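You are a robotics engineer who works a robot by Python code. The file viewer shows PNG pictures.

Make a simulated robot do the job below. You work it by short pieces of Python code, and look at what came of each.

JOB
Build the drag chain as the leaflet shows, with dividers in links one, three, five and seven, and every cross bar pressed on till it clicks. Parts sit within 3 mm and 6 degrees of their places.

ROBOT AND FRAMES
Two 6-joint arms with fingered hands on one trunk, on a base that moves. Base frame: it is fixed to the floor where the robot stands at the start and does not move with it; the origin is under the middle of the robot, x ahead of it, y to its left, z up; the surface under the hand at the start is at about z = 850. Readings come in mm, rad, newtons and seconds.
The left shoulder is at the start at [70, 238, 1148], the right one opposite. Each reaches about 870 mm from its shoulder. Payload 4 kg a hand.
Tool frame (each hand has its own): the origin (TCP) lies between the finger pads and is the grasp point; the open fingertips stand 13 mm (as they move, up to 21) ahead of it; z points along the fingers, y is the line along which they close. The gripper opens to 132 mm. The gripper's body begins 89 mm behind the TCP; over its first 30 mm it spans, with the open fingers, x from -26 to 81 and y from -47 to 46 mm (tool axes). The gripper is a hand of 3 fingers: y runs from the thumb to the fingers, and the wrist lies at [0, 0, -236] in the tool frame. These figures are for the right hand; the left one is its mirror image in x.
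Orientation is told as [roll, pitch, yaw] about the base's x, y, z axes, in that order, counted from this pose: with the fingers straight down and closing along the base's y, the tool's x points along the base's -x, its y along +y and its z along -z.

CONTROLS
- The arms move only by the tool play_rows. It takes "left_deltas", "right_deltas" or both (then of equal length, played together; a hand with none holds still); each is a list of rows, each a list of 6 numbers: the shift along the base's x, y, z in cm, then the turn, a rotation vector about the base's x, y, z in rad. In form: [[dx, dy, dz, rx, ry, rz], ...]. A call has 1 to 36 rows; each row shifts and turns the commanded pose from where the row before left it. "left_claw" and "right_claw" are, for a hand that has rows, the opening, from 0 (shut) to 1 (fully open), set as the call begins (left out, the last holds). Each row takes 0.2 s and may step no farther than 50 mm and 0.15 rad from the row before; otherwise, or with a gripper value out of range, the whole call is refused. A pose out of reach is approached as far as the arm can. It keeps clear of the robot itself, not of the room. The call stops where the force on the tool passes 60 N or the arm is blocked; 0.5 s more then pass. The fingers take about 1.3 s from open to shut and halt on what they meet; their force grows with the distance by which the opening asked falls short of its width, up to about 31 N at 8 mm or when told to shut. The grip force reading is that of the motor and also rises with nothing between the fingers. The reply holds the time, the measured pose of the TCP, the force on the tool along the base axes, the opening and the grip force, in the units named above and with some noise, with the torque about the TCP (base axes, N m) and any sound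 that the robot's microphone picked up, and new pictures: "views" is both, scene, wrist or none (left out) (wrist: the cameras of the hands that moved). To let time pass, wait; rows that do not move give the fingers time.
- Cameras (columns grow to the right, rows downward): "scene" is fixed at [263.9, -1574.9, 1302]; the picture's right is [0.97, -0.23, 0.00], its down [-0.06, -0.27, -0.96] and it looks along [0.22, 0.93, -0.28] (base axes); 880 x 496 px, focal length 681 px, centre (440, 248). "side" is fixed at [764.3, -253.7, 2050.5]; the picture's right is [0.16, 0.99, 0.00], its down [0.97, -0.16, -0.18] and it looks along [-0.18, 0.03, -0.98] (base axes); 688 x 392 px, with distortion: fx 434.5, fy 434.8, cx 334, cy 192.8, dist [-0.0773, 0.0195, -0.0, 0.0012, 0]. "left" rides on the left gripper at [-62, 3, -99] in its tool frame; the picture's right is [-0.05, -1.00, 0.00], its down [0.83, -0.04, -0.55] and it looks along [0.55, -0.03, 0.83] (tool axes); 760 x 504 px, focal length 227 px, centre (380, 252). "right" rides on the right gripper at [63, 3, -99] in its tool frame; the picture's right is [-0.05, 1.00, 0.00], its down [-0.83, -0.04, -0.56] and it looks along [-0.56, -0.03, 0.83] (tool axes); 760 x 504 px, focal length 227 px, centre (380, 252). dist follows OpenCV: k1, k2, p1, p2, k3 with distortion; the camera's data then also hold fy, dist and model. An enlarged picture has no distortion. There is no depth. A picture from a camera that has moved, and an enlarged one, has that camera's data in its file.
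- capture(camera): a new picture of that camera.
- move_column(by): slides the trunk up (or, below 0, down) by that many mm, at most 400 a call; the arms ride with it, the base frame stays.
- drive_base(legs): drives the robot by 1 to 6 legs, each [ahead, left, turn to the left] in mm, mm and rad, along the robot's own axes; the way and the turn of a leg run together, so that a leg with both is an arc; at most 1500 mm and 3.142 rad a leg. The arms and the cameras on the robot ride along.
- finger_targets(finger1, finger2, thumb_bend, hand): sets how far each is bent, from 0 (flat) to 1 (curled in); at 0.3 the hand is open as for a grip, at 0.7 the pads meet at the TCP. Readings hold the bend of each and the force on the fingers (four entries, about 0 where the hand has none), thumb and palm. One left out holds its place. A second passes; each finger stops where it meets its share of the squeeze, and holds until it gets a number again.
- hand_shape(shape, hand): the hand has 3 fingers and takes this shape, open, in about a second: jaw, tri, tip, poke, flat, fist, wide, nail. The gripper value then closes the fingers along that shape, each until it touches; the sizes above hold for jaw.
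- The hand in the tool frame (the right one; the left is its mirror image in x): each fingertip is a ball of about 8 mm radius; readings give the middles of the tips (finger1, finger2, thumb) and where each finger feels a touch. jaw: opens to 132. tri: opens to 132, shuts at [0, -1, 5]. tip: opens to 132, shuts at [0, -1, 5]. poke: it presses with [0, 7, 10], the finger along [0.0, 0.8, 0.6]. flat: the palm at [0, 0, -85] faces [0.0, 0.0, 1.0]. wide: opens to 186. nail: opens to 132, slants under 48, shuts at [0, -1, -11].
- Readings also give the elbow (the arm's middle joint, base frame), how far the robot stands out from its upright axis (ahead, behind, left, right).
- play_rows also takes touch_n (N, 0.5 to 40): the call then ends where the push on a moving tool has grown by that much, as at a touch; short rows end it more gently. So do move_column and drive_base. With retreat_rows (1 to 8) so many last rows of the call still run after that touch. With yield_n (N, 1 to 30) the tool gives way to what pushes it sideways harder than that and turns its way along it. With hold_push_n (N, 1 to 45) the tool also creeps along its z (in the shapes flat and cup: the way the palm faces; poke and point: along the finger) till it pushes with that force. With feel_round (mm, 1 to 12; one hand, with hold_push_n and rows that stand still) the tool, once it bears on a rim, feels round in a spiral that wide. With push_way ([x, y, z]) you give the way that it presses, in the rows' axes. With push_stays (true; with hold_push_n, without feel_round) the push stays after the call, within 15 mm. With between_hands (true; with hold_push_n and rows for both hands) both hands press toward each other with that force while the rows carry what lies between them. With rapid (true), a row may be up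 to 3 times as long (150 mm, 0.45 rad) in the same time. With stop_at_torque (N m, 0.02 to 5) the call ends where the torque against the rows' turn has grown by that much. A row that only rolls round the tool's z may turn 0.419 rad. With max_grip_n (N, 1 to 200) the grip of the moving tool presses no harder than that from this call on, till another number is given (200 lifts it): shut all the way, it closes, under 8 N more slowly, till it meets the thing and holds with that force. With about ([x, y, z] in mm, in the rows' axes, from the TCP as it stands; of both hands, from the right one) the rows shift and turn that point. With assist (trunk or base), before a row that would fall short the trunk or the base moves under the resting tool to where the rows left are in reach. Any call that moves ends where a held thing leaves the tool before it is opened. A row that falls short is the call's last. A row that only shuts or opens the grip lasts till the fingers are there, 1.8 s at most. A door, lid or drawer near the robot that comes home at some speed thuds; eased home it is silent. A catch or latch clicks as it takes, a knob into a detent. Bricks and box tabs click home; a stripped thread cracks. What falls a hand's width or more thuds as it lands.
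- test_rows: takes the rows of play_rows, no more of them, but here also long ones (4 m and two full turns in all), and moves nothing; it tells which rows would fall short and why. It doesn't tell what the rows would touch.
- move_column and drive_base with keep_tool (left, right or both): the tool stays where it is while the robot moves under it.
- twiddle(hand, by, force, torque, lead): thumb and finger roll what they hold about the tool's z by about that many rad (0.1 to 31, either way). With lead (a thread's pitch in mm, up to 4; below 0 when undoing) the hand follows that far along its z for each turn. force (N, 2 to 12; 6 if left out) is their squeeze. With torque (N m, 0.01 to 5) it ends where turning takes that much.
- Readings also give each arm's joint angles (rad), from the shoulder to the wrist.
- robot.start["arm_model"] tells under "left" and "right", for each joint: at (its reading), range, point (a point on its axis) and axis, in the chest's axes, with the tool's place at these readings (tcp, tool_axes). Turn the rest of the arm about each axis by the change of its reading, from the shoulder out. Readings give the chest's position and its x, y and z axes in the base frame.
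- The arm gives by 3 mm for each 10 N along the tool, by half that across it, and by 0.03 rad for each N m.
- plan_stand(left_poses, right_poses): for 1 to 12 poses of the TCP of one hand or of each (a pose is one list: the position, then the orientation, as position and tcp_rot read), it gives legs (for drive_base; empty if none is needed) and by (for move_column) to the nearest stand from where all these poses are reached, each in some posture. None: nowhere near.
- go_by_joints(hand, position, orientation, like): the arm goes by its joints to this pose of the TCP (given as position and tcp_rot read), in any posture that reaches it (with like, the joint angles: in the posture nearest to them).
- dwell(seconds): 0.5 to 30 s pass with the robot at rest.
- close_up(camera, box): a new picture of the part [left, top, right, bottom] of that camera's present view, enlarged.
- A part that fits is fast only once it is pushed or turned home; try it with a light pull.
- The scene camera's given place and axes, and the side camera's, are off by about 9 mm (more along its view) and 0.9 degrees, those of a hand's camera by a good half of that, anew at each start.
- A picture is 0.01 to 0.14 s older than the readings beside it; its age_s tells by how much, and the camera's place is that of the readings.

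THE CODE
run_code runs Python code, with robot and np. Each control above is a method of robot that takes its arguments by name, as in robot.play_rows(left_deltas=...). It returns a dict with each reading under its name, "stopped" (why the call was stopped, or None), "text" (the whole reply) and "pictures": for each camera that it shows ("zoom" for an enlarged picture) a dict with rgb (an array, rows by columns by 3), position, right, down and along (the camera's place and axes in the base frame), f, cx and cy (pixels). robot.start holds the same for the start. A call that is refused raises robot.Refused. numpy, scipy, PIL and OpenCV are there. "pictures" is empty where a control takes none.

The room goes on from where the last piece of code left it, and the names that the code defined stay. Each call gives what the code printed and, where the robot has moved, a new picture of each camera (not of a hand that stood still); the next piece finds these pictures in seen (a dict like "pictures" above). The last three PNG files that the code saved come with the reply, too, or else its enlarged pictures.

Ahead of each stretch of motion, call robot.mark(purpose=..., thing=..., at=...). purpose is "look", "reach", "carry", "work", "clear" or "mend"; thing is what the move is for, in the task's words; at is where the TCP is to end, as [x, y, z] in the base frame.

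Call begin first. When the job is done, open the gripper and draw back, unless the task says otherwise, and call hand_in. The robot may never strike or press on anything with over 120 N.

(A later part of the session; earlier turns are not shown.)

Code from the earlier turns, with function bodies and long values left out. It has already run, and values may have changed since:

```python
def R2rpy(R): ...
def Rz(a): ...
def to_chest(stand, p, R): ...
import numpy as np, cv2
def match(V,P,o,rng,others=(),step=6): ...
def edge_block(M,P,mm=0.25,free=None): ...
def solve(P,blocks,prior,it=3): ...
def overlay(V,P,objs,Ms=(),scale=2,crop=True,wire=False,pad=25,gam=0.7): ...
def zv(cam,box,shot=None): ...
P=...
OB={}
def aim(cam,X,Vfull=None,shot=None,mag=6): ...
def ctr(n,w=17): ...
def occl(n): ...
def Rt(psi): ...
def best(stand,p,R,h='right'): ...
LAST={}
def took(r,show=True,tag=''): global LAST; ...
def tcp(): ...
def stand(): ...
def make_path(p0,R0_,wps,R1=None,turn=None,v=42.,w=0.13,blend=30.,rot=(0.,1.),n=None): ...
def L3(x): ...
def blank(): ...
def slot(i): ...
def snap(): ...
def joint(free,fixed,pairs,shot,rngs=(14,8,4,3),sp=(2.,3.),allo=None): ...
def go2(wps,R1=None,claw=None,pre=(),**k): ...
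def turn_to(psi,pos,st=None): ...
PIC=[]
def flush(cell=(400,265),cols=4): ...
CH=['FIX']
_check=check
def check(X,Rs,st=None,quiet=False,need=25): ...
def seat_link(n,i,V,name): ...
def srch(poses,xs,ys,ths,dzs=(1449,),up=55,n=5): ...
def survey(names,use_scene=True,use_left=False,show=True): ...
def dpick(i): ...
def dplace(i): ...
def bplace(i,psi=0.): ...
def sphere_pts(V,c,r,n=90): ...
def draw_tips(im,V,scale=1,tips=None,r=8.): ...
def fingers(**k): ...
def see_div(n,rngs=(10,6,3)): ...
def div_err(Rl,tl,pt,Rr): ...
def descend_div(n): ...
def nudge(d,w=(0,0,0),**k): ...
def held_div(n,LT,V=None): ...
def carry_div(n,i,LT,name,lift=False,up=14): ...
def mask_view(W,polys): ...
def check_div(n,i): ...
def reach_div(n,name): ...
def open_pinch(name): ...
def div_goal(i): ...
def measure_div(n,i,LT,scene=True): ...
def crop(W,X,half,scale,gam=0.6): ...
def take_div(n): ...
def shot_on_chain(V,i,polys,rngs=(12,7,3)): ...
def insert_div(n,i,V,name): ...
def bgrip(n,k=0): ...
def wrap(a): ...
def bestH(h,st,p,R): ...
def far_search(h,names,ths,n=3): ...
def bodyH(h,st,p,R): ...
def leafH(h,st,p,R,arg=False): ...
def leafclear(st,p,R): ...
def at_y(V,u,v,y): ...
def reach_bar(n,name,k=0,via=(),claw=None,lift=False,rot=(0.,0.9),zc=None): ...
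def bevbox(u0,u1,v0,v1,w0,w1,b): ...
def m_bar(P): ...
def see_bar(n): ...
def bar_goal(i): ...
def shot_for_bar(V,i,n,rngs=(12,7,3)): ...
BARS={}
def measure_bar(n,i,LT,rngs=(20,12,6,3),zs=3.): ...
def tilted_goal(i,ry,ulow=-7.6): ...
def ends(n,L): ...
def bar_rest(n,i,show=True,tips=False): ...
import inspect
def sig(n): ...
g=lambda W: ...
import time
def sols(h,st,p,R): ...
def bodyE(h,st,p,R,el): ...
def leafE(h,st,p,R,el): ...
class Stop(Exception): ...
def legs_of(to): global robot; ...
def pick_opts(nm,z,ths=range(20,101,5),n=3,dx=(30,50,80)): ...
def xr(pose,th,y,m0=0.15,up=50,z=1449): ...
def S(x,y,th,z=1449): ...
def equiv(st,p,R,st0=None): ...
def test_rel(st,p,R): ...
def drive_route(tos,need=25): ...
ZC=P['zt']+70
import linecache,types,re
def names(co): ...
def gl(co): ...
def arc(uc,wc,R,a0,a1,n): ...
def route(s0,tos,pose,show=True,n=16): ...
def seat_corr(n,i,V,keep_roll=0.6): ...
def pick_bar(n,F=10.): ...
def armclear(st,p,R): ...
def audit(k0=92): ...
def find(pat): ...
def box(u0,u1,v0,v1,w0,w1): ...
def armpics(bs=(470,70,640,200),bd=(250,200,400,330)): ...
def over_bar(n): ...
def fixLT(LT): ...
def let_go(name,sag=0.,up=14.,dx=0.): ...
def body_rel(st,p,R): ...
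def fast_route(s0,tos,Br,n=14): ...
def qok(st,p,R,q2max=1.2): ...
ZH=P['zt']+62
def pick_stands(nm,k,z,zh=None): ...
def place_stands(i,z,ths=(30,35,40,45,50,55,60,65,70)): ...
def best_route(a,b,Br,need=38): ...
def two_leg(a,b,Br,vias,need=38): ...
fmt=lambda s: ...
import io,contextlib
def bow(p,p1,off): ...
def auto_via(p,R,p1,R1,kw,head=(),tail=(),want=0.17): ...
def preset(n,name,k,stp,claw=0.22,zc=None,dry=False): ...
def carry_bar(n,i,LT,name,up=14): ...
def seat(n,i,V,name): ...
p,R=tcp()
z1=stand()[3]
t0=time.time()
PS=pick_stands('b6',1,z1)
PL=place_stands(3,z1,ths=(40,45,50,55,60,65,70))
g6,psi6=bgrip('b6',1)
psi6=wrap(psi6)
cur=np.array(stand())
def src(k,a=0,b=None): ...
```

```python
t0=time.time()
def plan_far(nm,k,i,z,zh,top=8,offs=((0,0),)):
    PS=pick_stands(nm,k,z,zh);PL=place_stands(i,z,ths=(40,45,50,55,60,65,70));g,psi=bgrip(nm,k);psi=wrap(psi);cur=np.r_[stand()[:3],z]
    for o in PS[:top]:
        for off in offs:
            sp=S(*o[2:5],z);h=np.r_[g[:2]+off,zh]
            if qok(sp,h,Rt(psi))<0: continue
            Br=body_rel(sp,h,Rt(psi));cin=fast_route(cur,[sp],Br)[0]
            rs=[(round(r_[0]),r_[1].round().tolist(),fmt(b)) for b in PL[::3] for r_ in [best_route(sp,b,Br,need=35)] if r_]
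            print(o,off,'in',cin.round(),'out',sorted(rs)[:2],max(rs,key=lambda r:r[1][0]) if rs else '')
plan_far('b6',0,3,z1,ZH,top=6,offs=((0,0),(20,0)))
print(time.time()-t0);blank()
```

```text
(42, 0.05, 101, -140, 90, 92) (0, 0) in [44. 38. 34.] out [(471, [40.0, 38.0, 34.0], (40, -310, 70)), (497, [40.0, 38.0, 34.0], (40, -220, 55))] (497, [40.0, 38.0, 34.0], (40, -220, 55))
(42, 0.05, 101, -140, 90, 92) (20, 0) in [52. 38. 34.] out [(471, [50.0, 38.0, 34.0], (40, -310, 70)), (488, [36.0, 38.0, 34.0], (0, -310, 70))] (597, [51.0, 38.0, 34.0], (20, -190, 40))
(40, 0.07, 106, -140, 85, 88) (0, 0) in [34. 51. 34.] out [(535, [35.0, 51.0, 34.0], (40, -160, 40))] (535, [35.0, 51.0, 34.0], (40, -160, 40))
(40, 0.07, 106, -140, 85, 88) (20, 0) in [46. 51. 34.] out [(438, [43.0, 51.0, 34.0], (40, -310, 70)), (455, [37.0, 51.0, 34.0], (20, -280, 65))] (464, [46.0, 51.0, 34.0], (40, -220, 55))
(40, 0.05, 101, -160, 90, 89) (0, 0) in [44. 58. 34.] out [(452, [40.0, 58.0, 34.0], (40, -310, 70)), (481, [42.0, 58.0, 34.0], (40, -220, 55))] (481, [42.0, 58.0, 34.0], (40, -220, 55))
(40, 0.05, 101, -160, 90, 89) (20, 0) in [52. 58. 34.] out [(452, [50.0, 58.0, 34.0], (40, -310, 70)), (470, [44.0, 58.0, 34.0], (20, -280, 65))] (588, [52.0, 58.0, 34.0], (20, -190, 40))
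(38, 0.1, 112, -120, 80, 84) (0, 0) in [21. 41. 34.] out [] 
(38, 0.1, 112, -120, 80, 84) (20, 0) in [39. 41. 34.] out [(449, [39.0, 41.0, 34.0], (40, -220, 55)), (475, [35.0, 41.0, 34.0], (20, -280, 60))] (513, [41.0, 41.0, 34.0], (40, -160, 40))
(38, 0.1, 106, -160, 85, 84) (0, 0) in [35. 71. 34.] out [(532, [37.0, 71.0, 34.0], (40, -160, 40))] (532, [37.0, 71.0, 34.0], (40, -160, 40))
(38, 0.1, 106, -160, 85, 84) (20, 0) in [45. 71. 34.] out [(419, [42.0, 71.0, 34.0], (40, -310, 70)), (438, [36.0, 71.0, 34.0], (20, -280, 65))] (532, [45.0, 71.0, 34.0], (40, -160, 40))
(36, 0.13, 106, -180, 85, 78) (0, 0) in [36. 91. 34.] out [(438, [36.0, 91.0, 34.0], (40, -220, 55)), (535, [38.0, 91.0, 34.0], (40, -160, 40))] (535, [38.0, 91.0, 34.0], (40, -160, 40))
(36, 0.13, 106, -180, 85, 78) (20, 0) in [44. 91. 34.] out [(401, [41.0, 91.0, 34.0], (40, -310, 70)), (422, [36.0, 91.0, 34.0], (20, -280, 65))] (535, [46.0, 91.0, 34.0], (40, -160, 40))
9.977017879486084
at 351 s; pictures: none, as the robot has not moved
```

```python
def preset(n,name,k,stp,claw=0.22,zc=None,dry=False,off=(0,0)):
    g,psi=bgrip(n,k);psi=wrap(psi);zc=zc or ZC;p,R=tcp();p1,R1=equiv(stp,np.r_[g[:2]+off,zc],Rt(psi));rise=p[2]<ZC-4
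    kw=dict(turn=turn_to(R2rpy(R1)[2],p1),v=38,w=0.147,rot=(0.08 if rise else 0.,1.))
    w,kw=auto_via(p,R,p1,R1,kw,head=[np.r_[p[:2],ZC+6]] if rise else [])
    if dry:
        X,Rs=make_path(p,R,w,R1,**kw);check(X,Rs);print(X[:6].round(),[round(float(np.degrees(R2rpy(r)[2]))) for r in Rs[:7]],kw['turn']);return p1,R1
    robot.mark(purpose='reach',thing=name,at=L3(g));return go2(w,R1,claw=claw,**kw)
SP=S(100,-162,90,z1)
pose=preset('b6','sixth cross bar',0,SP,zc=ZH,dry=True,off=(8,0));route(stand(),[SP],pose)
blank()
```

```text
bow 90 margin 0.28 31 rows; every row is in reach
  rows 30 margins [0.32 0.45 0.28 1.15 0.55 1.2 ] jump 0.20 elbow zmin 1226
  leaflet clearance 66
[[ 311. -309.  905.]
 [ 311. -309.  907.]
 [ 311. -309.  912.]
 [ 313. -309.  920.]
 [ 321. -310.  928.]
 [ 336. -312.  928.]] [1, 1, 1, 0, -2, -6, -12] -3.3632813902759517
  route clearances (leaflet, legs, column) [47. 60. 35.] hand ends at [858. -26. 915.]
at 351 s; pictures: scene, side
```

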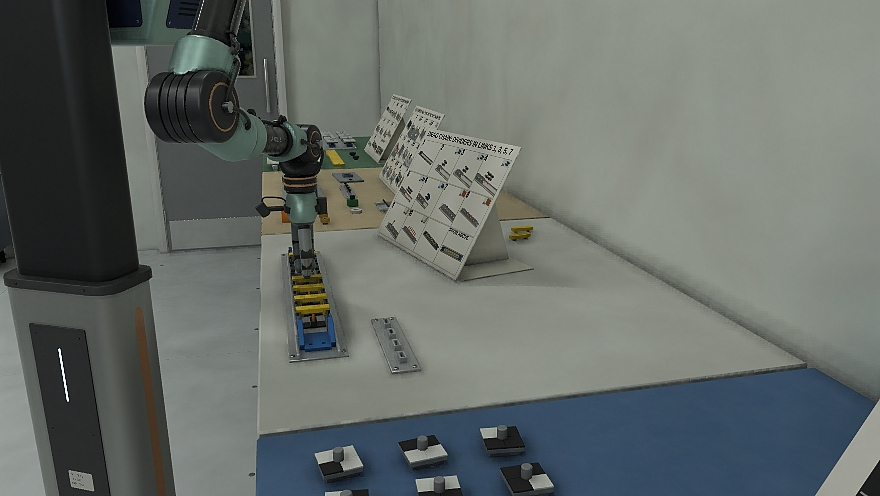

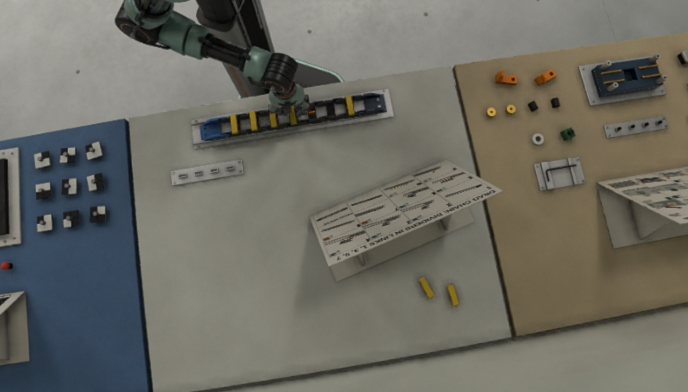

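```python
Vh=snap();HV=[mask_view(zv('right',b,Vh.shot),JAW_POLY_OPEN) for b in([0,150,200,310],[170,150,400,310],[360,140,590,300],[560,130,760,290])] if 'JAW_POLY_OPEN' in globals() else None
JAW_POLY_OPEN=[[(312,222),(352,222),(354,262),(330,300),(270,348),(258,504),(100,504),(165,288),(235,262),(275,236)],[(384,200),(460,203),(485,233),(555,240),(590,330),(664,504),(458,504),(445,325),(410,292),(386,278)]]
HV=[mask_view(zv('right',b,Vh.shot),JAW_POLY_OPEN) for b in([0,150,200,310],[170,150,400,310],[360,140,590,300],[560,130,760,290])]
def put_bars():
    for i,b in BARS.items(): Rg,tg=bar_goal(i);OB[b].set(P,Rg,tg+[0,0,0.35])
def survey2(hv=(),shot=None,side=True,scene=False,pics=True):
    put_bars();Ws=([aim('side',ctr(CH[1])),aim('side',ctr(CH[6]))] if side else [])+([aim('scene',ctr(CH[3])),aim('scene',ctr(CH[6]))] if scene else [])+list(hv)
    names=CH+list(BARS.values());pri={n+d:(P[n+d],s) for n in names if n!='FIX' for d,s in dict(_x=1.5,_y=2,_a=20).items()}
    if shot: pri.update({shot+'_%d'%k:(0.,2. if k<3 else 3.) for k in range(6)})
    for rng in(7,4,3):
        Ms=[match(W,P,OB[n],rng,[OB[m] for m in names if m!=n]+(occl(n) if n in CH else []),step=4) for W in Ws for n in names];Ms=[m for m in Ms if m]
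        solve(P,[edge_block(M,P,0.2) for M in Ms],pri,3)
    for i,n in enumerate(CH):
        if i==0: continue
        o,a=slot(i);f=lambda n:np.array([P[n+'_x']-o[0],P[n+'_y']-o[1],np.degrees(P[n+'_a']/1e3-a)]).round(2)
        cnt=lambda n:sum(len(M['i']) for M in Ms if M['o'].name==n)
        print('  ',i,n,f(n),cnt(n),*(('bar',f(BARS[i]),cnt(BARS[i])) if i in BARS else ()))
    if pics:
        for W in Ws: PIC.append(overlay(W,P,[OB[n] for n in names],scale=1,crop=False))
    return Ms
try:
    preset('b6','sixth cross bar',0,SP,zc=ZH,off=(8,0))
    print('side only');survey2()
    PIC.clear();print('side + hand');survey2(HV,Vh.shot)
finally: flush(cell=(660,480),cols=3)
```

```text
bow 90 margin 0.28 31 rows; every row is in reach
  leaflet clearance 66
go(m0.28) t 358.3 pos [734.9, -595.6, 913.9] rot [0.002, 0.007, 2.939] F [-0.2, -0.4, 0.1] w 29.3 g 0.0  
side only
   1 LA [ 0.8   0.81 -0.03] 78 bar [0.8  0.78 0.95] 12
   2 LB [ 0.2   1.24 -0.06] 95
   3 LG [-0.01  1.64  0.04] 144
   4 LD [0.73 2.26 0.06] 149 bar [0.72 2.55 0.81] 7
   5 LF [ 0.3   1.66 -0.05] 87 bar [ 0.07  1.48 -0.28] 13
   6 LC [0.64 1.5  0.21] 80 bar [0.51 1.29 0.09] 21
   7 LE [ 0.41  1.95 -0.21] 73 bar [ 0.21  1.74 -0.16] 21
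   8 END [ 0.59  1.81 -0.21] 118
side + hand
   1 LA [0.99 0.28 0.37] 316 bar [ 0.92 -0.    1.17] 55
   2 LB [0.12 0.81 0.16] 499
   3 LG [-0.46  1.68  0.8 ] 301
   4 LD [0.51 2.25 0.23] 337 bar [0.89 2.   0.1 ] 69
   5 LF [0.31 1.69 0.09] 205 bar [-0.03  1.69 -0.54] 44
   6 LC [ 0.24  1.59 -0.19] 290 bar [ 0.67  1.65 -0.94] 64
   7 LE [ 0.33  2.02 -0.2 ] 241 bar [ 0.39  2.05 -1.12] 69
   8 END [ 0.58  1.92 -0.28] 259
at 358 s; pictures: scene, right, side, a.png
```

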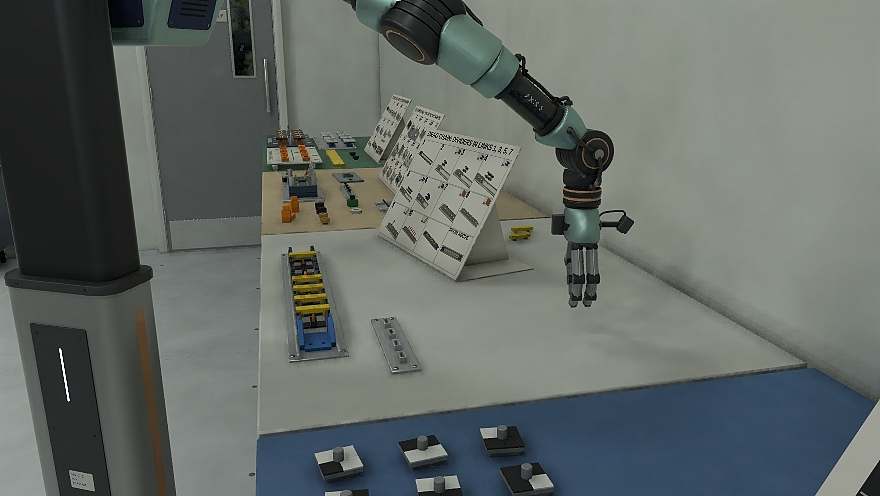

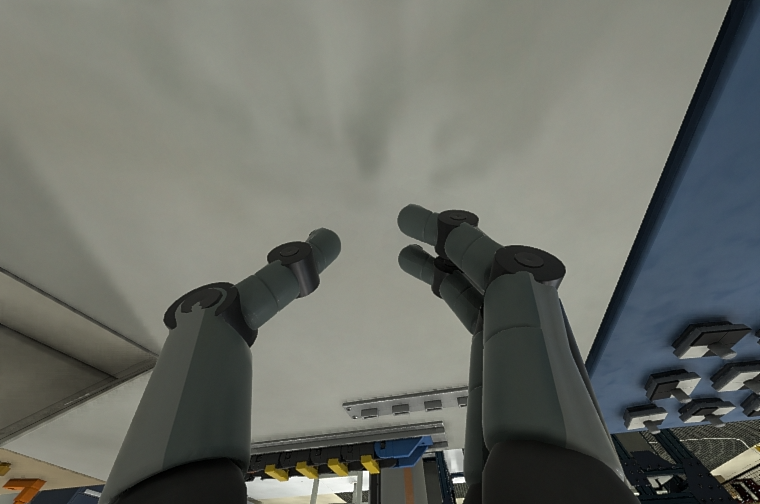

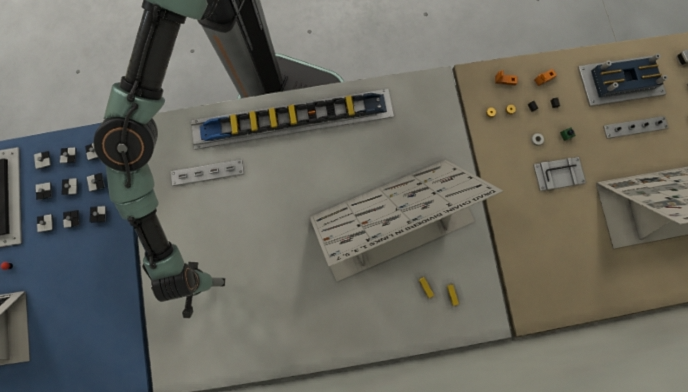

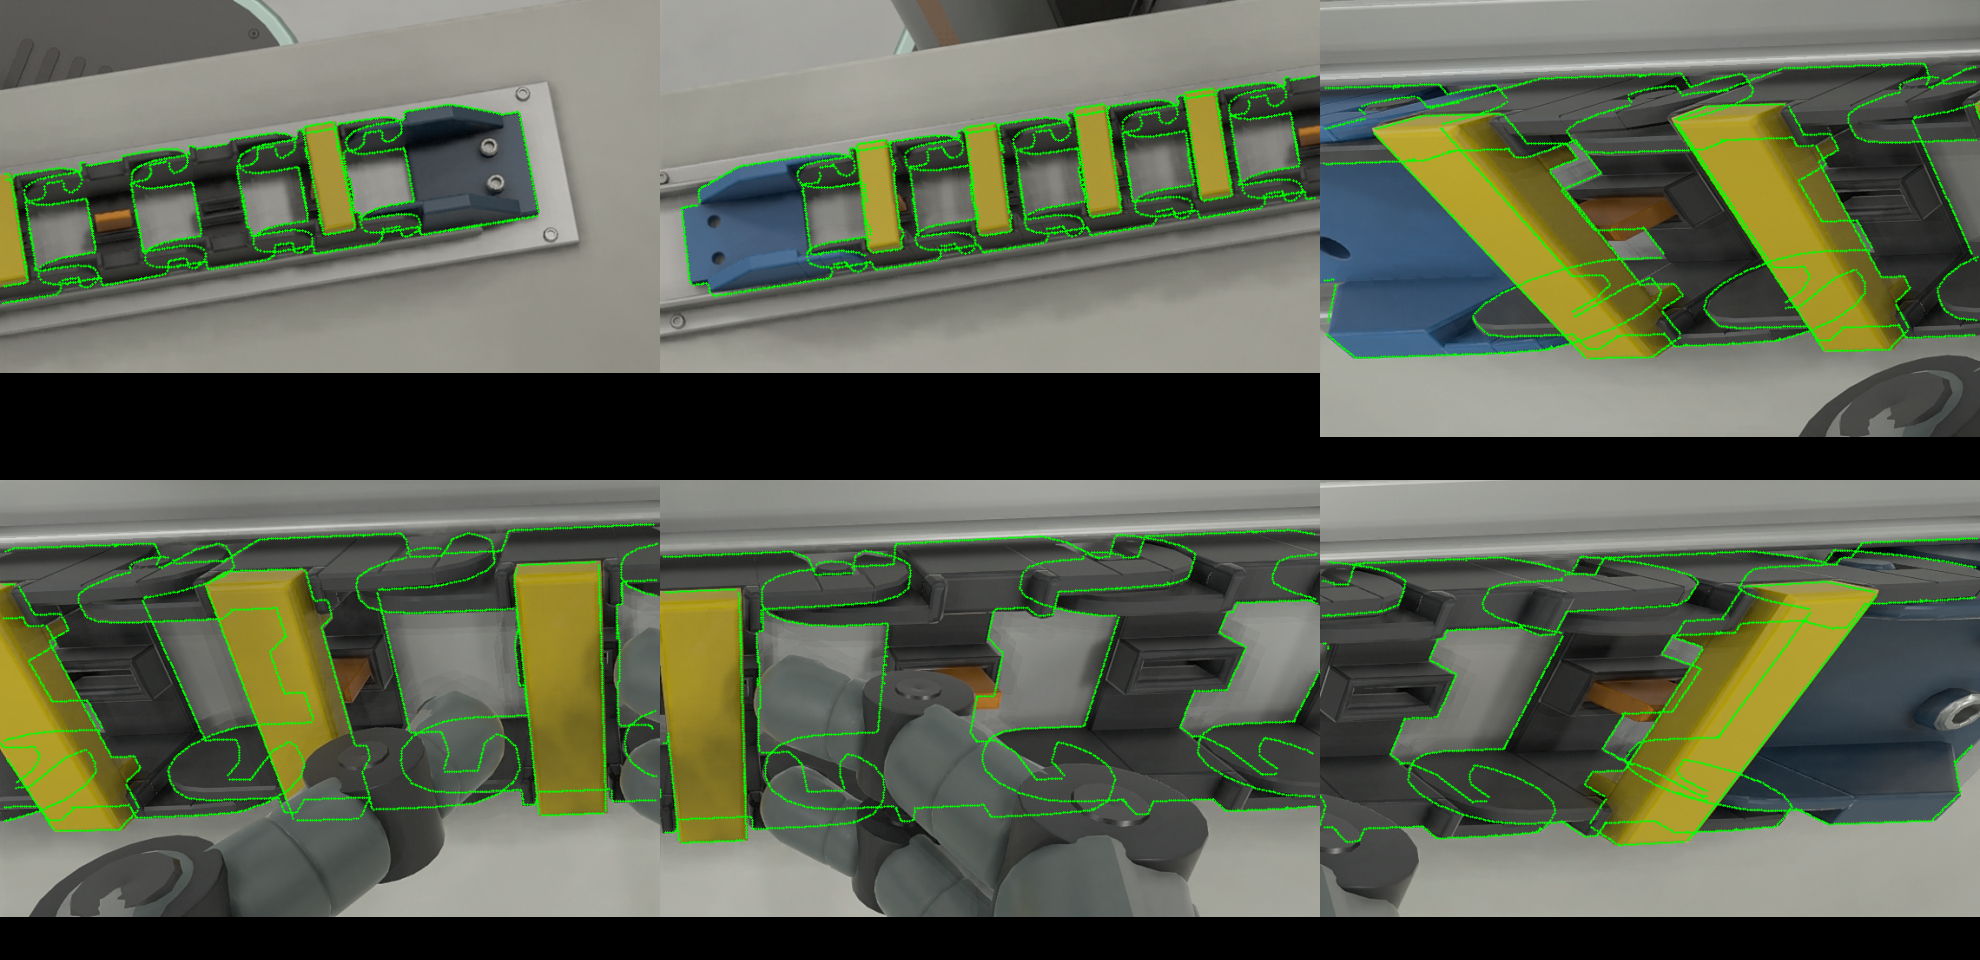

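```python
try:
    drive_route([SP],need=30)
    over_bar('b6');armpics((420,50,600,200),(330,170,510,340))
finally: flush(cell=(500,400),cols=4)
```

```text
route clearances (leaflet, legs, column) [44. 60. 35.] hand ends at [853. -25. 914.]
drive t 360.8 pos [853.1, -23.8, 915.3] rot [0.003, 0.003, -2.829] F [-0.1, 0.4, -0.5] w 29.3 g 0.0  
  stand [97.6, -159.2, 1.571]
  fit b6/ri 159/165 0.17
  seen b6 moved [ 0.24 -2.11  0.56  2.9 ]
[ -2.32  -3.37 -46.15] room now [ 88. 104.] at the grip [41. 87.] q [-0.03  0.94  0.24  1.44 -0.95  1.53]
at 361 s; pictures: scene, right, left, side, b.png, a.png
```

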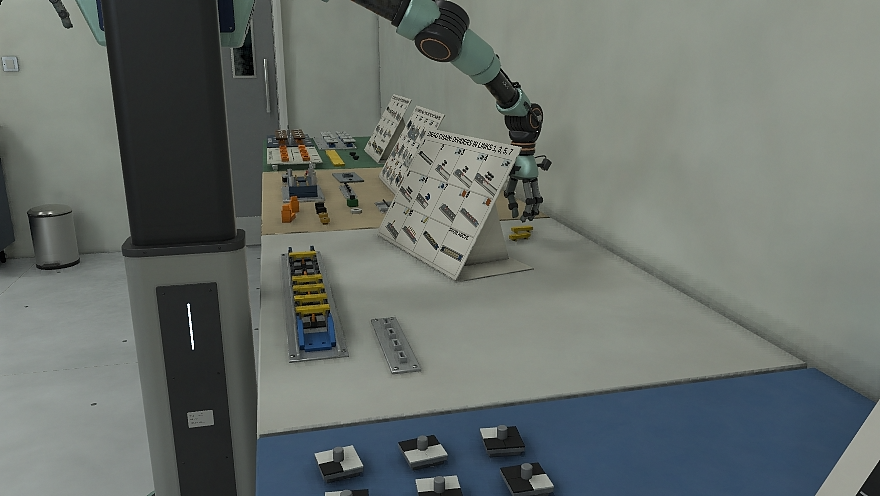

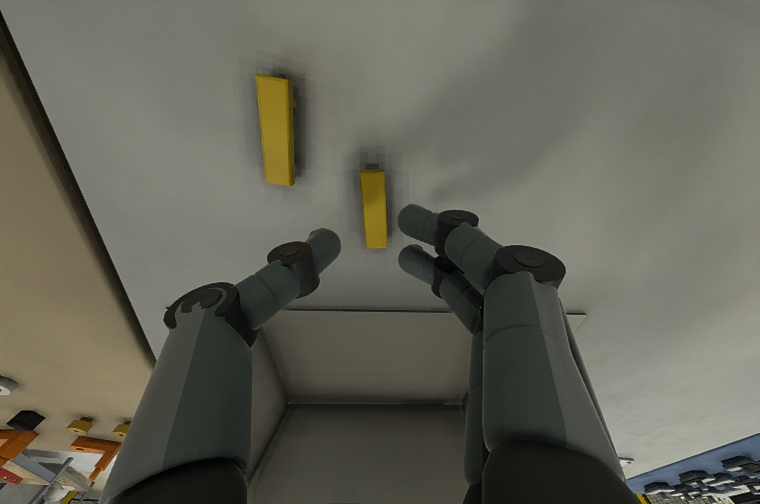

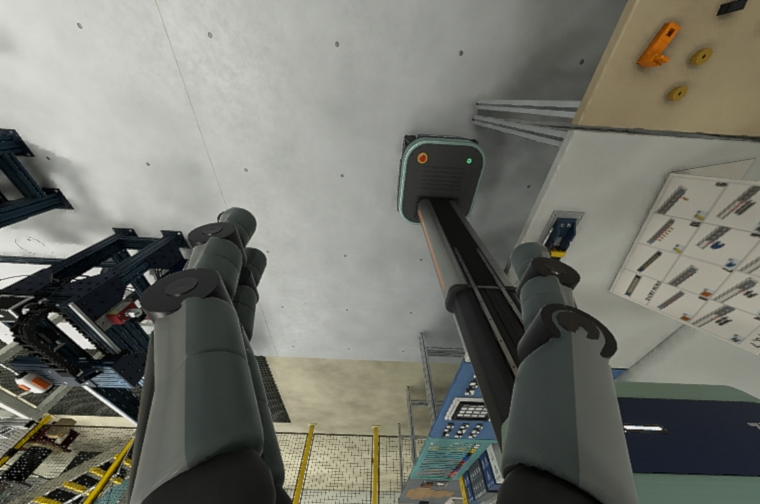

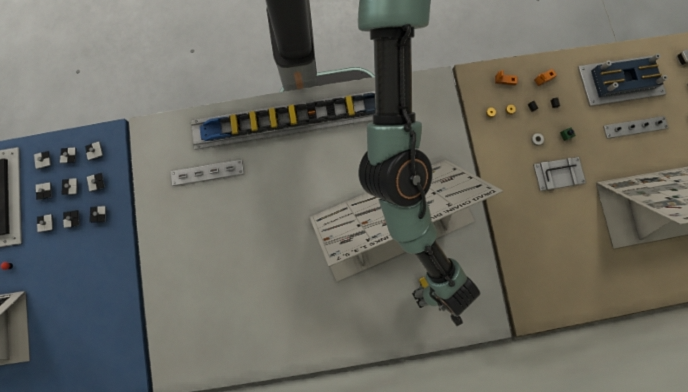

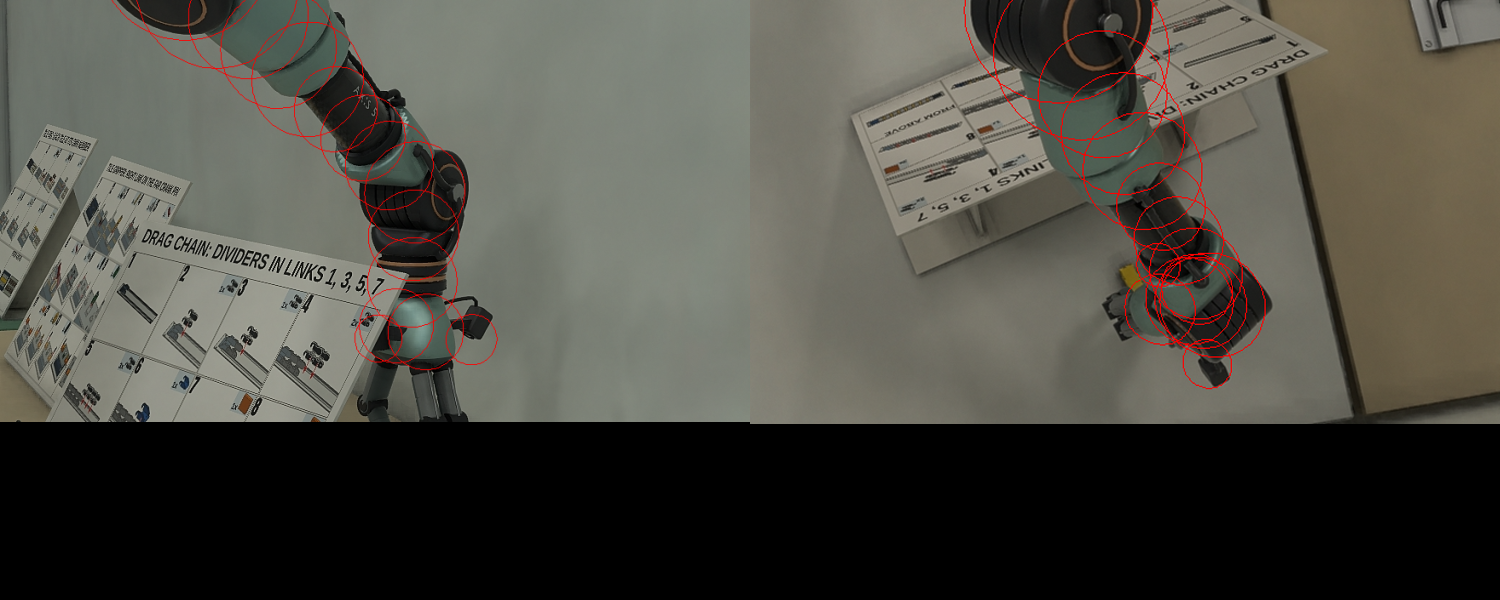

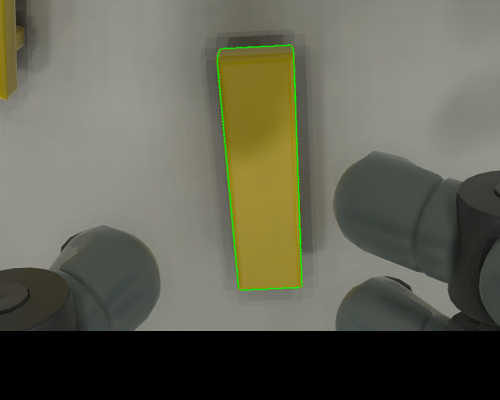

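```python
for dz in(-46.7,-49,-52):
    print(dz,robot.test_rows(right_deltas=[[-0.23,-0.34,-2.6,0,0,0],[0,0,(dz+26)/10,0,0,0]])['text'][:250])
    print(best(stand(),tcp()[0]+[-2.3,-3.4,dz],tcp()[1])[0])
print(LAST['right_joint angles'],best(stand(),*tcp())[0],stand());blank()
```

```text
-46.7 every row is in reach
right fingertips at the last pose, as now bent (base frame): [[869.0, -44.0, 863.0], [847.0, -53.0, 863.0], [844.0, -4.0, 864.0]]
None
-49 every row is in reach
right fingertips at the last pose, as now bent (base frame): [[869.0, -44.0, 861.0], [847.0, -53.0, 861.0], [844.0, -4.0, 862.0]]
None
-52 right hand would fall short: row 2 (row 2: the arm is stretched; short by 4.0 mm and 0.0 rad; the last pose is in reach with the trunk moved by -100.0 mm; with assist the robot looks for a place from which the rows are in reach)
right fingertips at t
None
[-0.511, 1.117, 0.0, 0.735, 1.702, -0.909, 1.827] [-0.51  1.12  0.73  1.7  -0.91  1.83] (98.2, -158.0, np.float64(1.568896329081225), 1478.8)
at 361 s; pictures: scene, side
```

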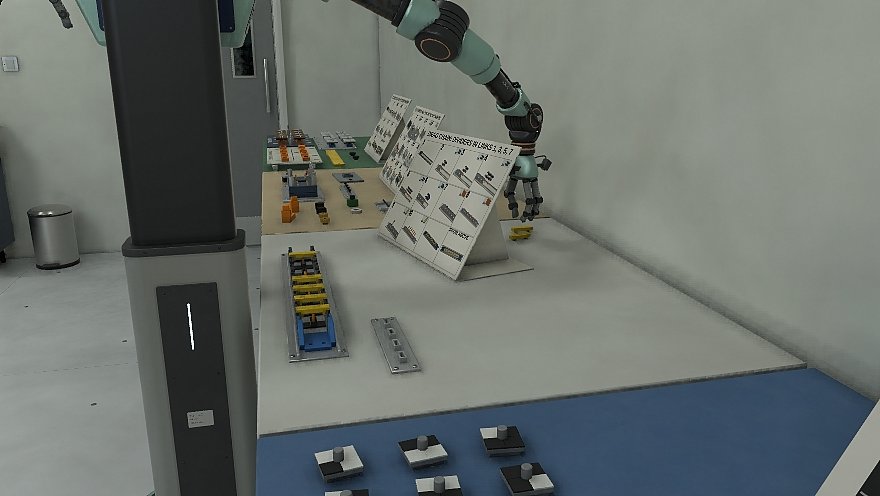

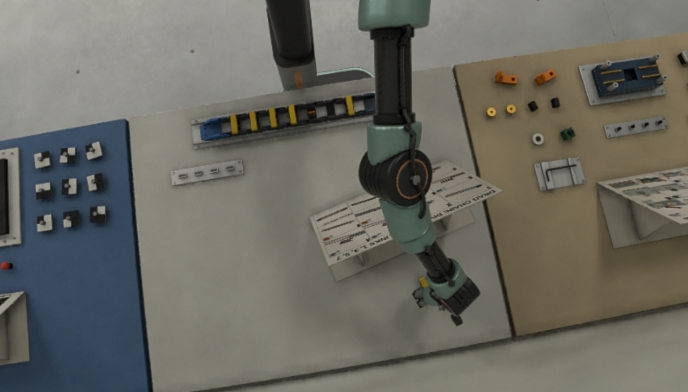

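```python
s_=np.array(stand());s_[3]-=14;pg=tcp()[0]+[-2.3,-3.4,-46.7];print(armclear(s_,pg,tcp()[1]),best(s_,pg,tcp()[1])[0])
ph=np.r_[pg[:2]+[18,0],ZH+2];print(best(s_,ph,tcp()[1])[0]);SQ=S(20,-285,65,s_[3]);c_=route(s_,[SQ],(ph,tcp()[1]))[0];print(best(SQ,bplace(3)[0]+[0,0,35],Rt(0))[0])
assert armclear(s_,pg,tcp()[1])[0]>30
try:
    took(robot.move_column(by=-14.),tag='column')
    LT=fixLT(pick_bar('b6'))
finally: flush(cell=(480,360),cols=4)
```

```text
(np.float64(40.10510775486114), np.float64(86.76474362700746)) [-0.27  1.    0.5   1.54 -0.94  1.69]
[-0.49  1.14  0.67  1.74 -0.95  1.77]
  route clearances (leaflet, legs, column) [47. 56. 37.] hand ends at [ 774. -491.  917.]
[-0.87  0.11  2.3   0.07 -1.43 -0.36]
column t 361.7 pos [853.0, -25.2, 900.7] rot [0.003, 0.005, -2.827] F [-0.2, -0.2, 0.3] w 29.3 g 0.0  
  fit b6/ri 163/169 0.14
  seen b6 moved [ 1.35 -0.71  0.26  3.9 ]
  shift [ -1.8   -2.23 -32.99]
lower t 363.5 pos [851.4, -25.9, 868.7] rot [0.001, 0.003, -2.827] F [-0.4, -0.9, -0.8] w 29.3 g 0.0  
  fit b6/ri 163/179 0.15
  seen b6 moved [ 0.66 -1.03  0.72  3.58]
  grip point in tool [-0.01  0.79 -0.07] tcp z over table 15.996788883973977
grip t 365.0 pos [851.8, -26.3, 868.9] rot [0.003, 0.005, -2.827] F [-0.5, -0.6, -0.4] w 12.0 g 10.1  
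   [[11.7, 14.8, 5.6], [-12.9, 13.8, 5.3], [-0.2, -14.3, 3.1]] [4.4, 5.2, 0.0, 0.0, 9.6, 0.0]
at 365 s; pictures: scene, right, left, side, a.png
```

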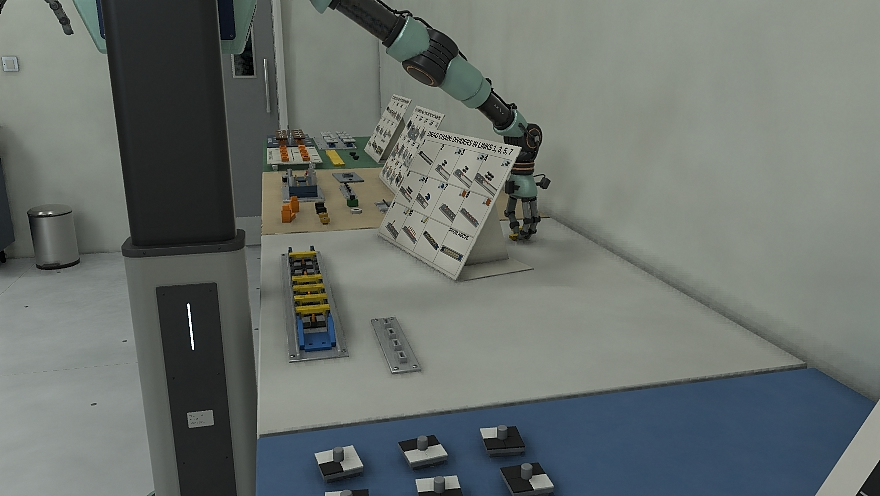

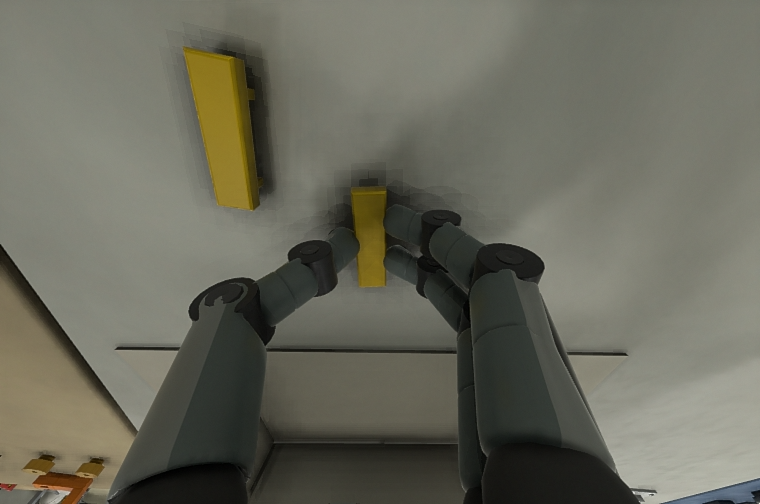

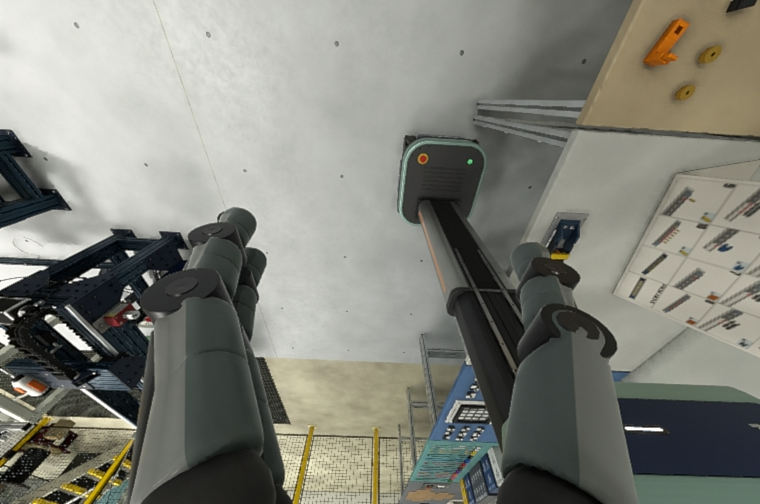

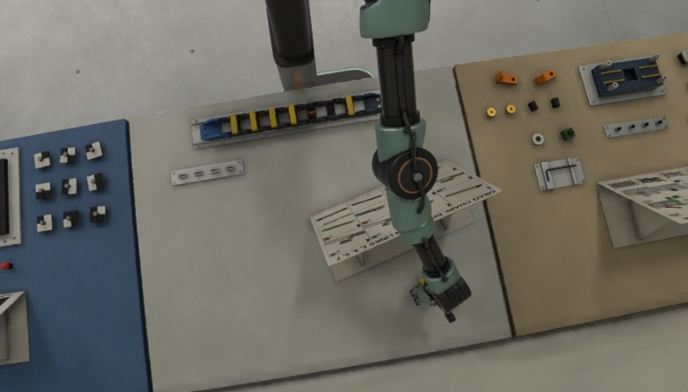

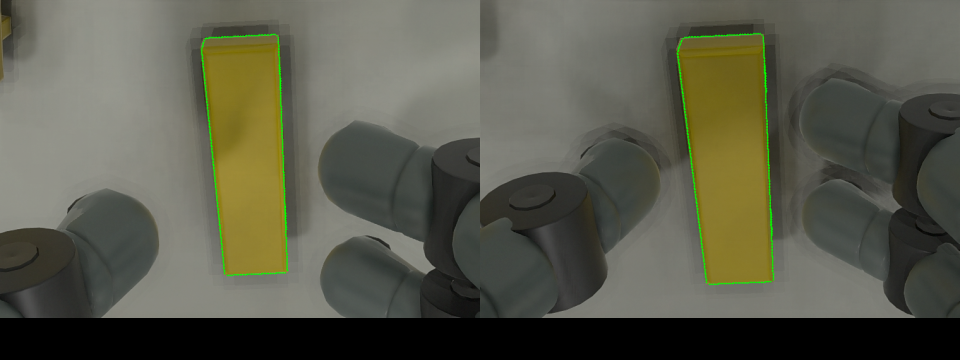

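```python
def bow_s(p,p1,off,s):
    d=(p1-p)[:2];nrm=np.array([-d[1],d[0]])/np.linalg.norm(d);sh=Rz(s[2])[:2,:2]@[68.8,-237.6]+s[:2]
    if nrm@((p+p1)[:2]/2-sh)<0: nrm=-nrm
    return [np.r_[(p+(p1-p)*t)[:2]+nrm*off*4*t*(1-t),(p+(p1-p)*t)[2]] for t in(0.25,0.5,0.75)]
def try_carry(s0,ph,Rh,sq,i):
    s0=np.array(s0);sq=np.array(sq);p,R=equiv(s0,ph,Rh,sq);hv=bplace(i)[0]+[0,0,18];p1=np.r_[hv[:2],ZC+2]
    q0=best(sq,p,R)[0];q1=best(sq,hv,Rt(0))[0];d=(0-R2rpy(R)[2]+np.pi)%(2*np.pi)-np.pi;turn=min([d,d-2*np.pi,d+2*np.pi],key=lambda x:abs(q0[5]-x-q1[5]));o=[]
    for off in(0,30,60,90):
        via=bow_s(p,p1,off,sq) if off else [];X,Rs=make_path(p,R,via+[p1,hv],Rt(0),turn=turn,v=36,w=0.14,rot=(0,0.9),blend=[45]*len(via)+[12])
        with contextlib.redirect_stdout(io.StringIO()): m=_check(X,Rs,tuple(sq),True)
        o.append((off,round(float(m),2),round(min(leafclear(sq,x,r_) for x,r_ in zip(X,Rs))) if m>0 else None))
    return o
s_=np.array(stand());ph=np.r_[tcp()[0][:2]+[18,0],ZH+2];Br=body_rel(s_,ph,tcp()[1])
for sq in[(20,-285,65),(20,-250,55),(0,-300,60),(20,-220,45),(0,-250,45),(-10,-330,60),(0,-340,65)]:
    q_=S(*sq,s_[3]);print(sq,fast_route(s_,[q_],Br,24)[0].round(),best(q_,bplace(3)[0]+[0,0,35],Rt(0))[0],try_carry(s_,ph,tcp()[1],q_,3))
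blank()
```

```text
Traceback (most recent call last):
  File "code140", line 15, in <module>
    q_=S(*sq,s_[3]);print(sq,fast_route(s_,[q_],Br,24)[0].round(),best(q_,bplace(3)[0]+[0,0,35],Rt(0))[0],try_carry(s_,ph,tcp()[1],q_,3))
                                                                                                          ~~~~~~~~~^^^^^^^^^^^^^^^^^^^^^
  File "code140", line 6, in try_carry
    s0=np.array(s0);sq=np.array(sq);p,R=equiv(s0,ph,Rh,sq);hv=bplace(i)[0]+[0,0,18];p1=np.r_[hv[:2],ZC+2]
                                        ~~~~~^^^^^^^^^^^^^
  File "code102", line 4, in equiv
    s=np.array(st0 or stand());pc,Rc=to_chest(np.array(st),np.array(p,float),R)
               ^^^^^^^^^^^^^^
ValueError: The truth value of an array with more than one element is ambiguous. Use a.any() or a.all()
at 365 s; pictures: none, as the robot has not moved
```

```python
def equiv(st,p,R,st0=None):
    s=np.array(stand() if st0 is None else st0);pc,Rc=to_chest(np.array(st),np.array(p,float),R)
    return Rz(s[2])@pc+[s[0],s[1],s[3]],Rz(s[2])@Rc
for sq in[(20,-285,65),(20,-250,55),(0,-300,60),(20,-220,45),(0,-250,45),(-10,-330,60),(0,-340,65)]:
    q_=S(*sq,s_[3]);print(sq,fast_route(s_,[q_],Br,24)[0].round(),best(q_,bplace(3)[0]+[0,0,35],Rt(0))[0],try_carry(s_,ph,tcp()[1],q_,3))
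blank()
```

```text
(20, -285, 65) [47. 57. 36.] [-0.87  0.11  2.3   0.07 -1.43 -0.36] [(0, -1.0, None), (30, -1.0, None), (60, -1.0, None), (90, -1.0, None)]
(20, -250, 55) [50. 57. 36.] [-0.82  0.03  2.29  0.02 -1.46 -0.59] [(0, -1.0, None), (30, -1.0, None), (60, -1.0, None), (90, -1.0, None)]
(0, -300, 60) [47. 57. 36.] [-0.71  0.07  2.25  0.05 -1.53 -0.48] [(0, -1.0, None), (30, -1.0, None), (60, -1.0, None), (90, 0.24, 35)]
(20, -220, 45) [52. 57. 36.] [-0.76 -0.05  2.26 -0.04 -1.5  -0.82] [(0, -1.0, None), (30, -1.0, None), (60, -1.0, None), (90, 0.17, 88)]
(0, -250, 45) [51. 57. 36.] [-0.64 -0.09  2.21 -0.07 -1.57 -0.84] [(0, -1.0, None), (30, -1.0, None), (60, -1.0, None), (90, 0.29, 102)]
(-10, -330, 60) [48. 57. 36.] [-0.61  0.02  2.2   0.02 -1.59 -0.51] [(0, -1.0, None), (30, -1.0, None), (60, -1.0, None), (90, 0.33, 47)]
(0, -340, 65) [46. 57. 36.] [-0.66  0.06  2.22  0.05 -1.56 -0.4 ] [(0, -1.0, None), (30, -1.0, None), (60, -1.0, None), (90, 0.29, 19)]
at 365 s; pictures: none, as the robot has not moved
```

```python
try:
    robot.mark(purpose='carry',thing='cross bar for link three',at=L3(bplace(3)[0]));p,R=tcp()
    go2([p+[0,0,20],np.r_[p[:2]+[18,0],ZH+2]],v=24,blend=[10])
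    SQ=S(0,-258,48,stand()[3]);drive_route([SQ],need=30)
    carry_bar('b6',3,LT,'cross bar for link three')
    V=measure_bar('b6',3,LT)
finally: flush(cell=(700,500),cols=2)
```

```text
leaflet clearance 41
go(m0.47) t 366.1 pos [871.1, -23.7, 914.5] rot [0.003, 0.005, -2.829] F [-0.1, 0.1, 1.2] w 10.8 g 10.3  
  route clearances (leaflet, legs, column) [51. 57. 36.] hand ends at [ 665. -673.  914.]
drive t 368.7 pos [661.0, -679.3, 915.7] rot [-0.002, 0.003, 2.717] F [0.0, -0.1, -0.3] w 10.8 g 10.1  
  stand [-3.6, -259.0, 0.826]
  bow 90 margin 0.29 37 rows; every row is in reach
go(m0.29) t 376.8 pos [311.9, -251.4, 904.7] rot [-0.006, 0.0, 0.006] F [0.1, -0.7, -0.5] w 10.9 g 9.9  
go(m0.29) t 377.1 pos [311.9, -251.5, 904.6] rot [-0.006, 0.0, 0.006] F [-0.2, -0.5, 0.2] w 10.9 g 9.5  
  fit LA 32/47 0.04 LB 53/133 0.05 LG 28/95 0.11 LD 32/66 0.06 LF 13/27 0.04 shot [ 0.8   0.72 -0.44  0.39 -0.86 -0.4 ] link moved [0.24 0.05]
  fit right 119/260 0.05 scene 88/152 0.12
b6 x 311.79 y -251.88 z 36.92 yaw 88.79 rx -0.73 ry -1.27
  seat face off goal [-0.15  0.4  14.08] in tool [-0.2   1.22 16.4 ]
at 377 s; pictures: scene, right, left, side, a.png
```

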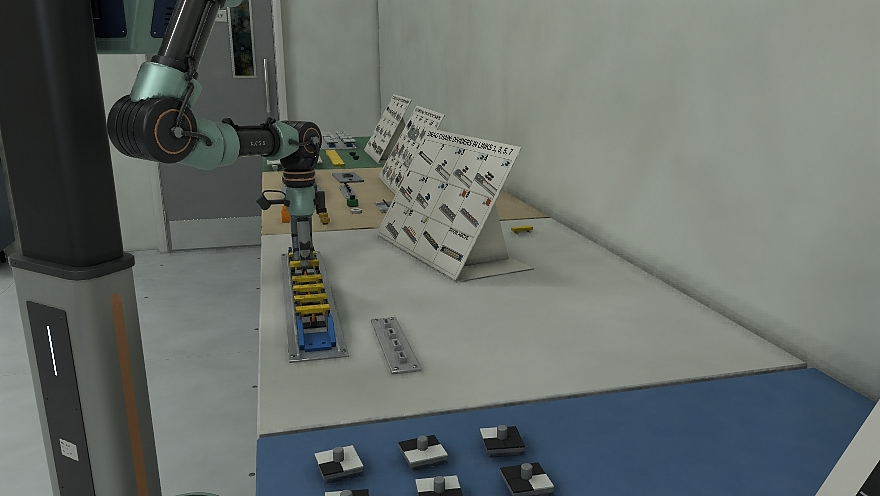

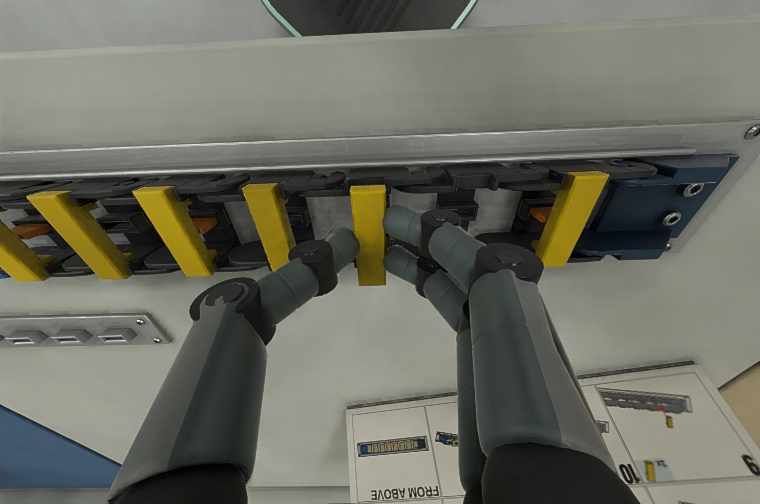

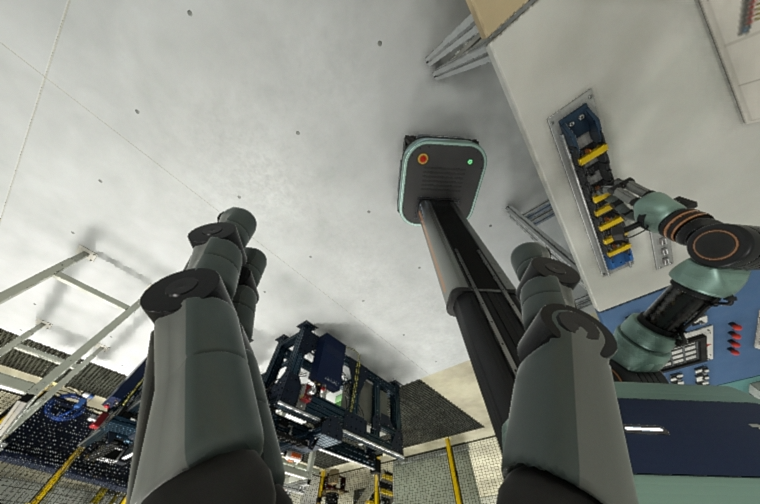

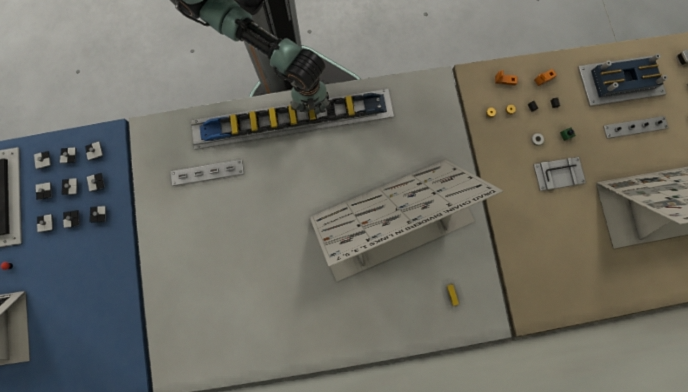

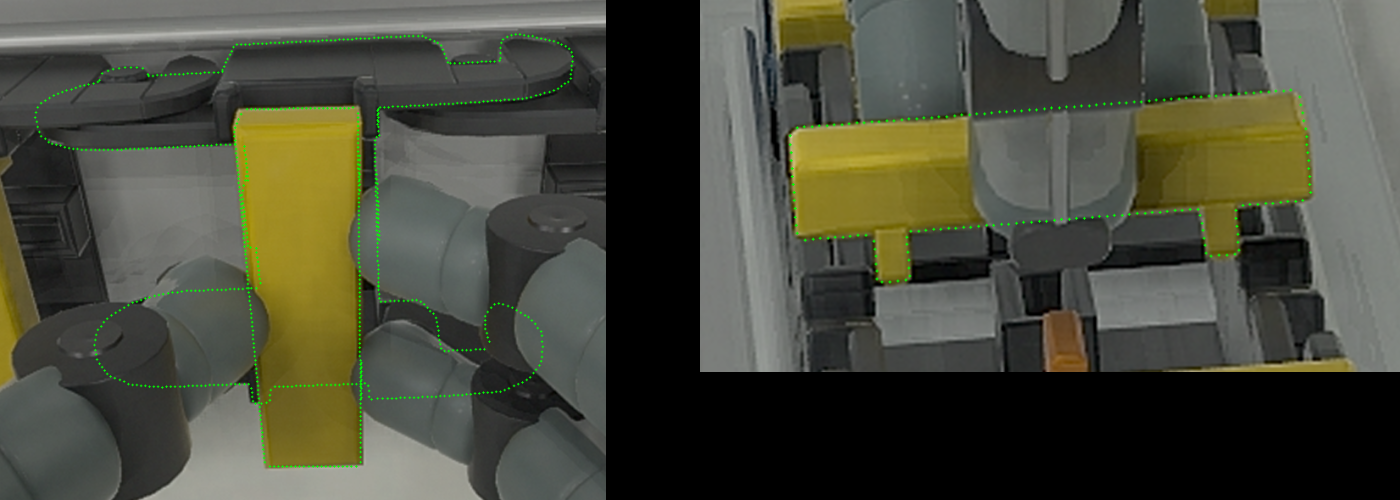

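```python
try: V,ok,sag=seat('b6',3,V,'cross bar on link three');print(ok,sag)
finally: flush(cell=(480,360),cols=4)
```

```text
corr [  0.31  -0.45 -14.08] [0.01 0.01 0.03]
lower t 379.2 pos [312.1, -253.1, 891.1] rot [0.001, 0.01, 0.041] F [-0.4, -0.1, 4.5] w 11.6 g 10.2  {'heard': 'snap'}
  fit LA 23/42 0.06 LB 34/132 0.06 LG 29/114 0.07 LD 22/61 0.06 LF 16/34 0.04 shot [ 0.13  0.54 -0.5  -0.27 -0.39  0.94] link moved [-0.22  0.04]
  fit right 119/257 0.06 scene 39/142 0.11
b6 x 311.77 y -252.59 z 23.02 yaw 90.39 rx -0.13 ry -2.50
  seat face off goal [-0.1  -0.05  0.19] in tool [-0.12  1.1  15.71]
[[11.7, 14.8, 5.6], [-12.9, 13.8, 5.3], [-0.2, -14.3, 3.1]] [4.9, 5.6, 0.0, 0.0, 11.3, 0.1] ['snap']
True 2.0
at 379 s; pictures: scene, right, side, a.png
```

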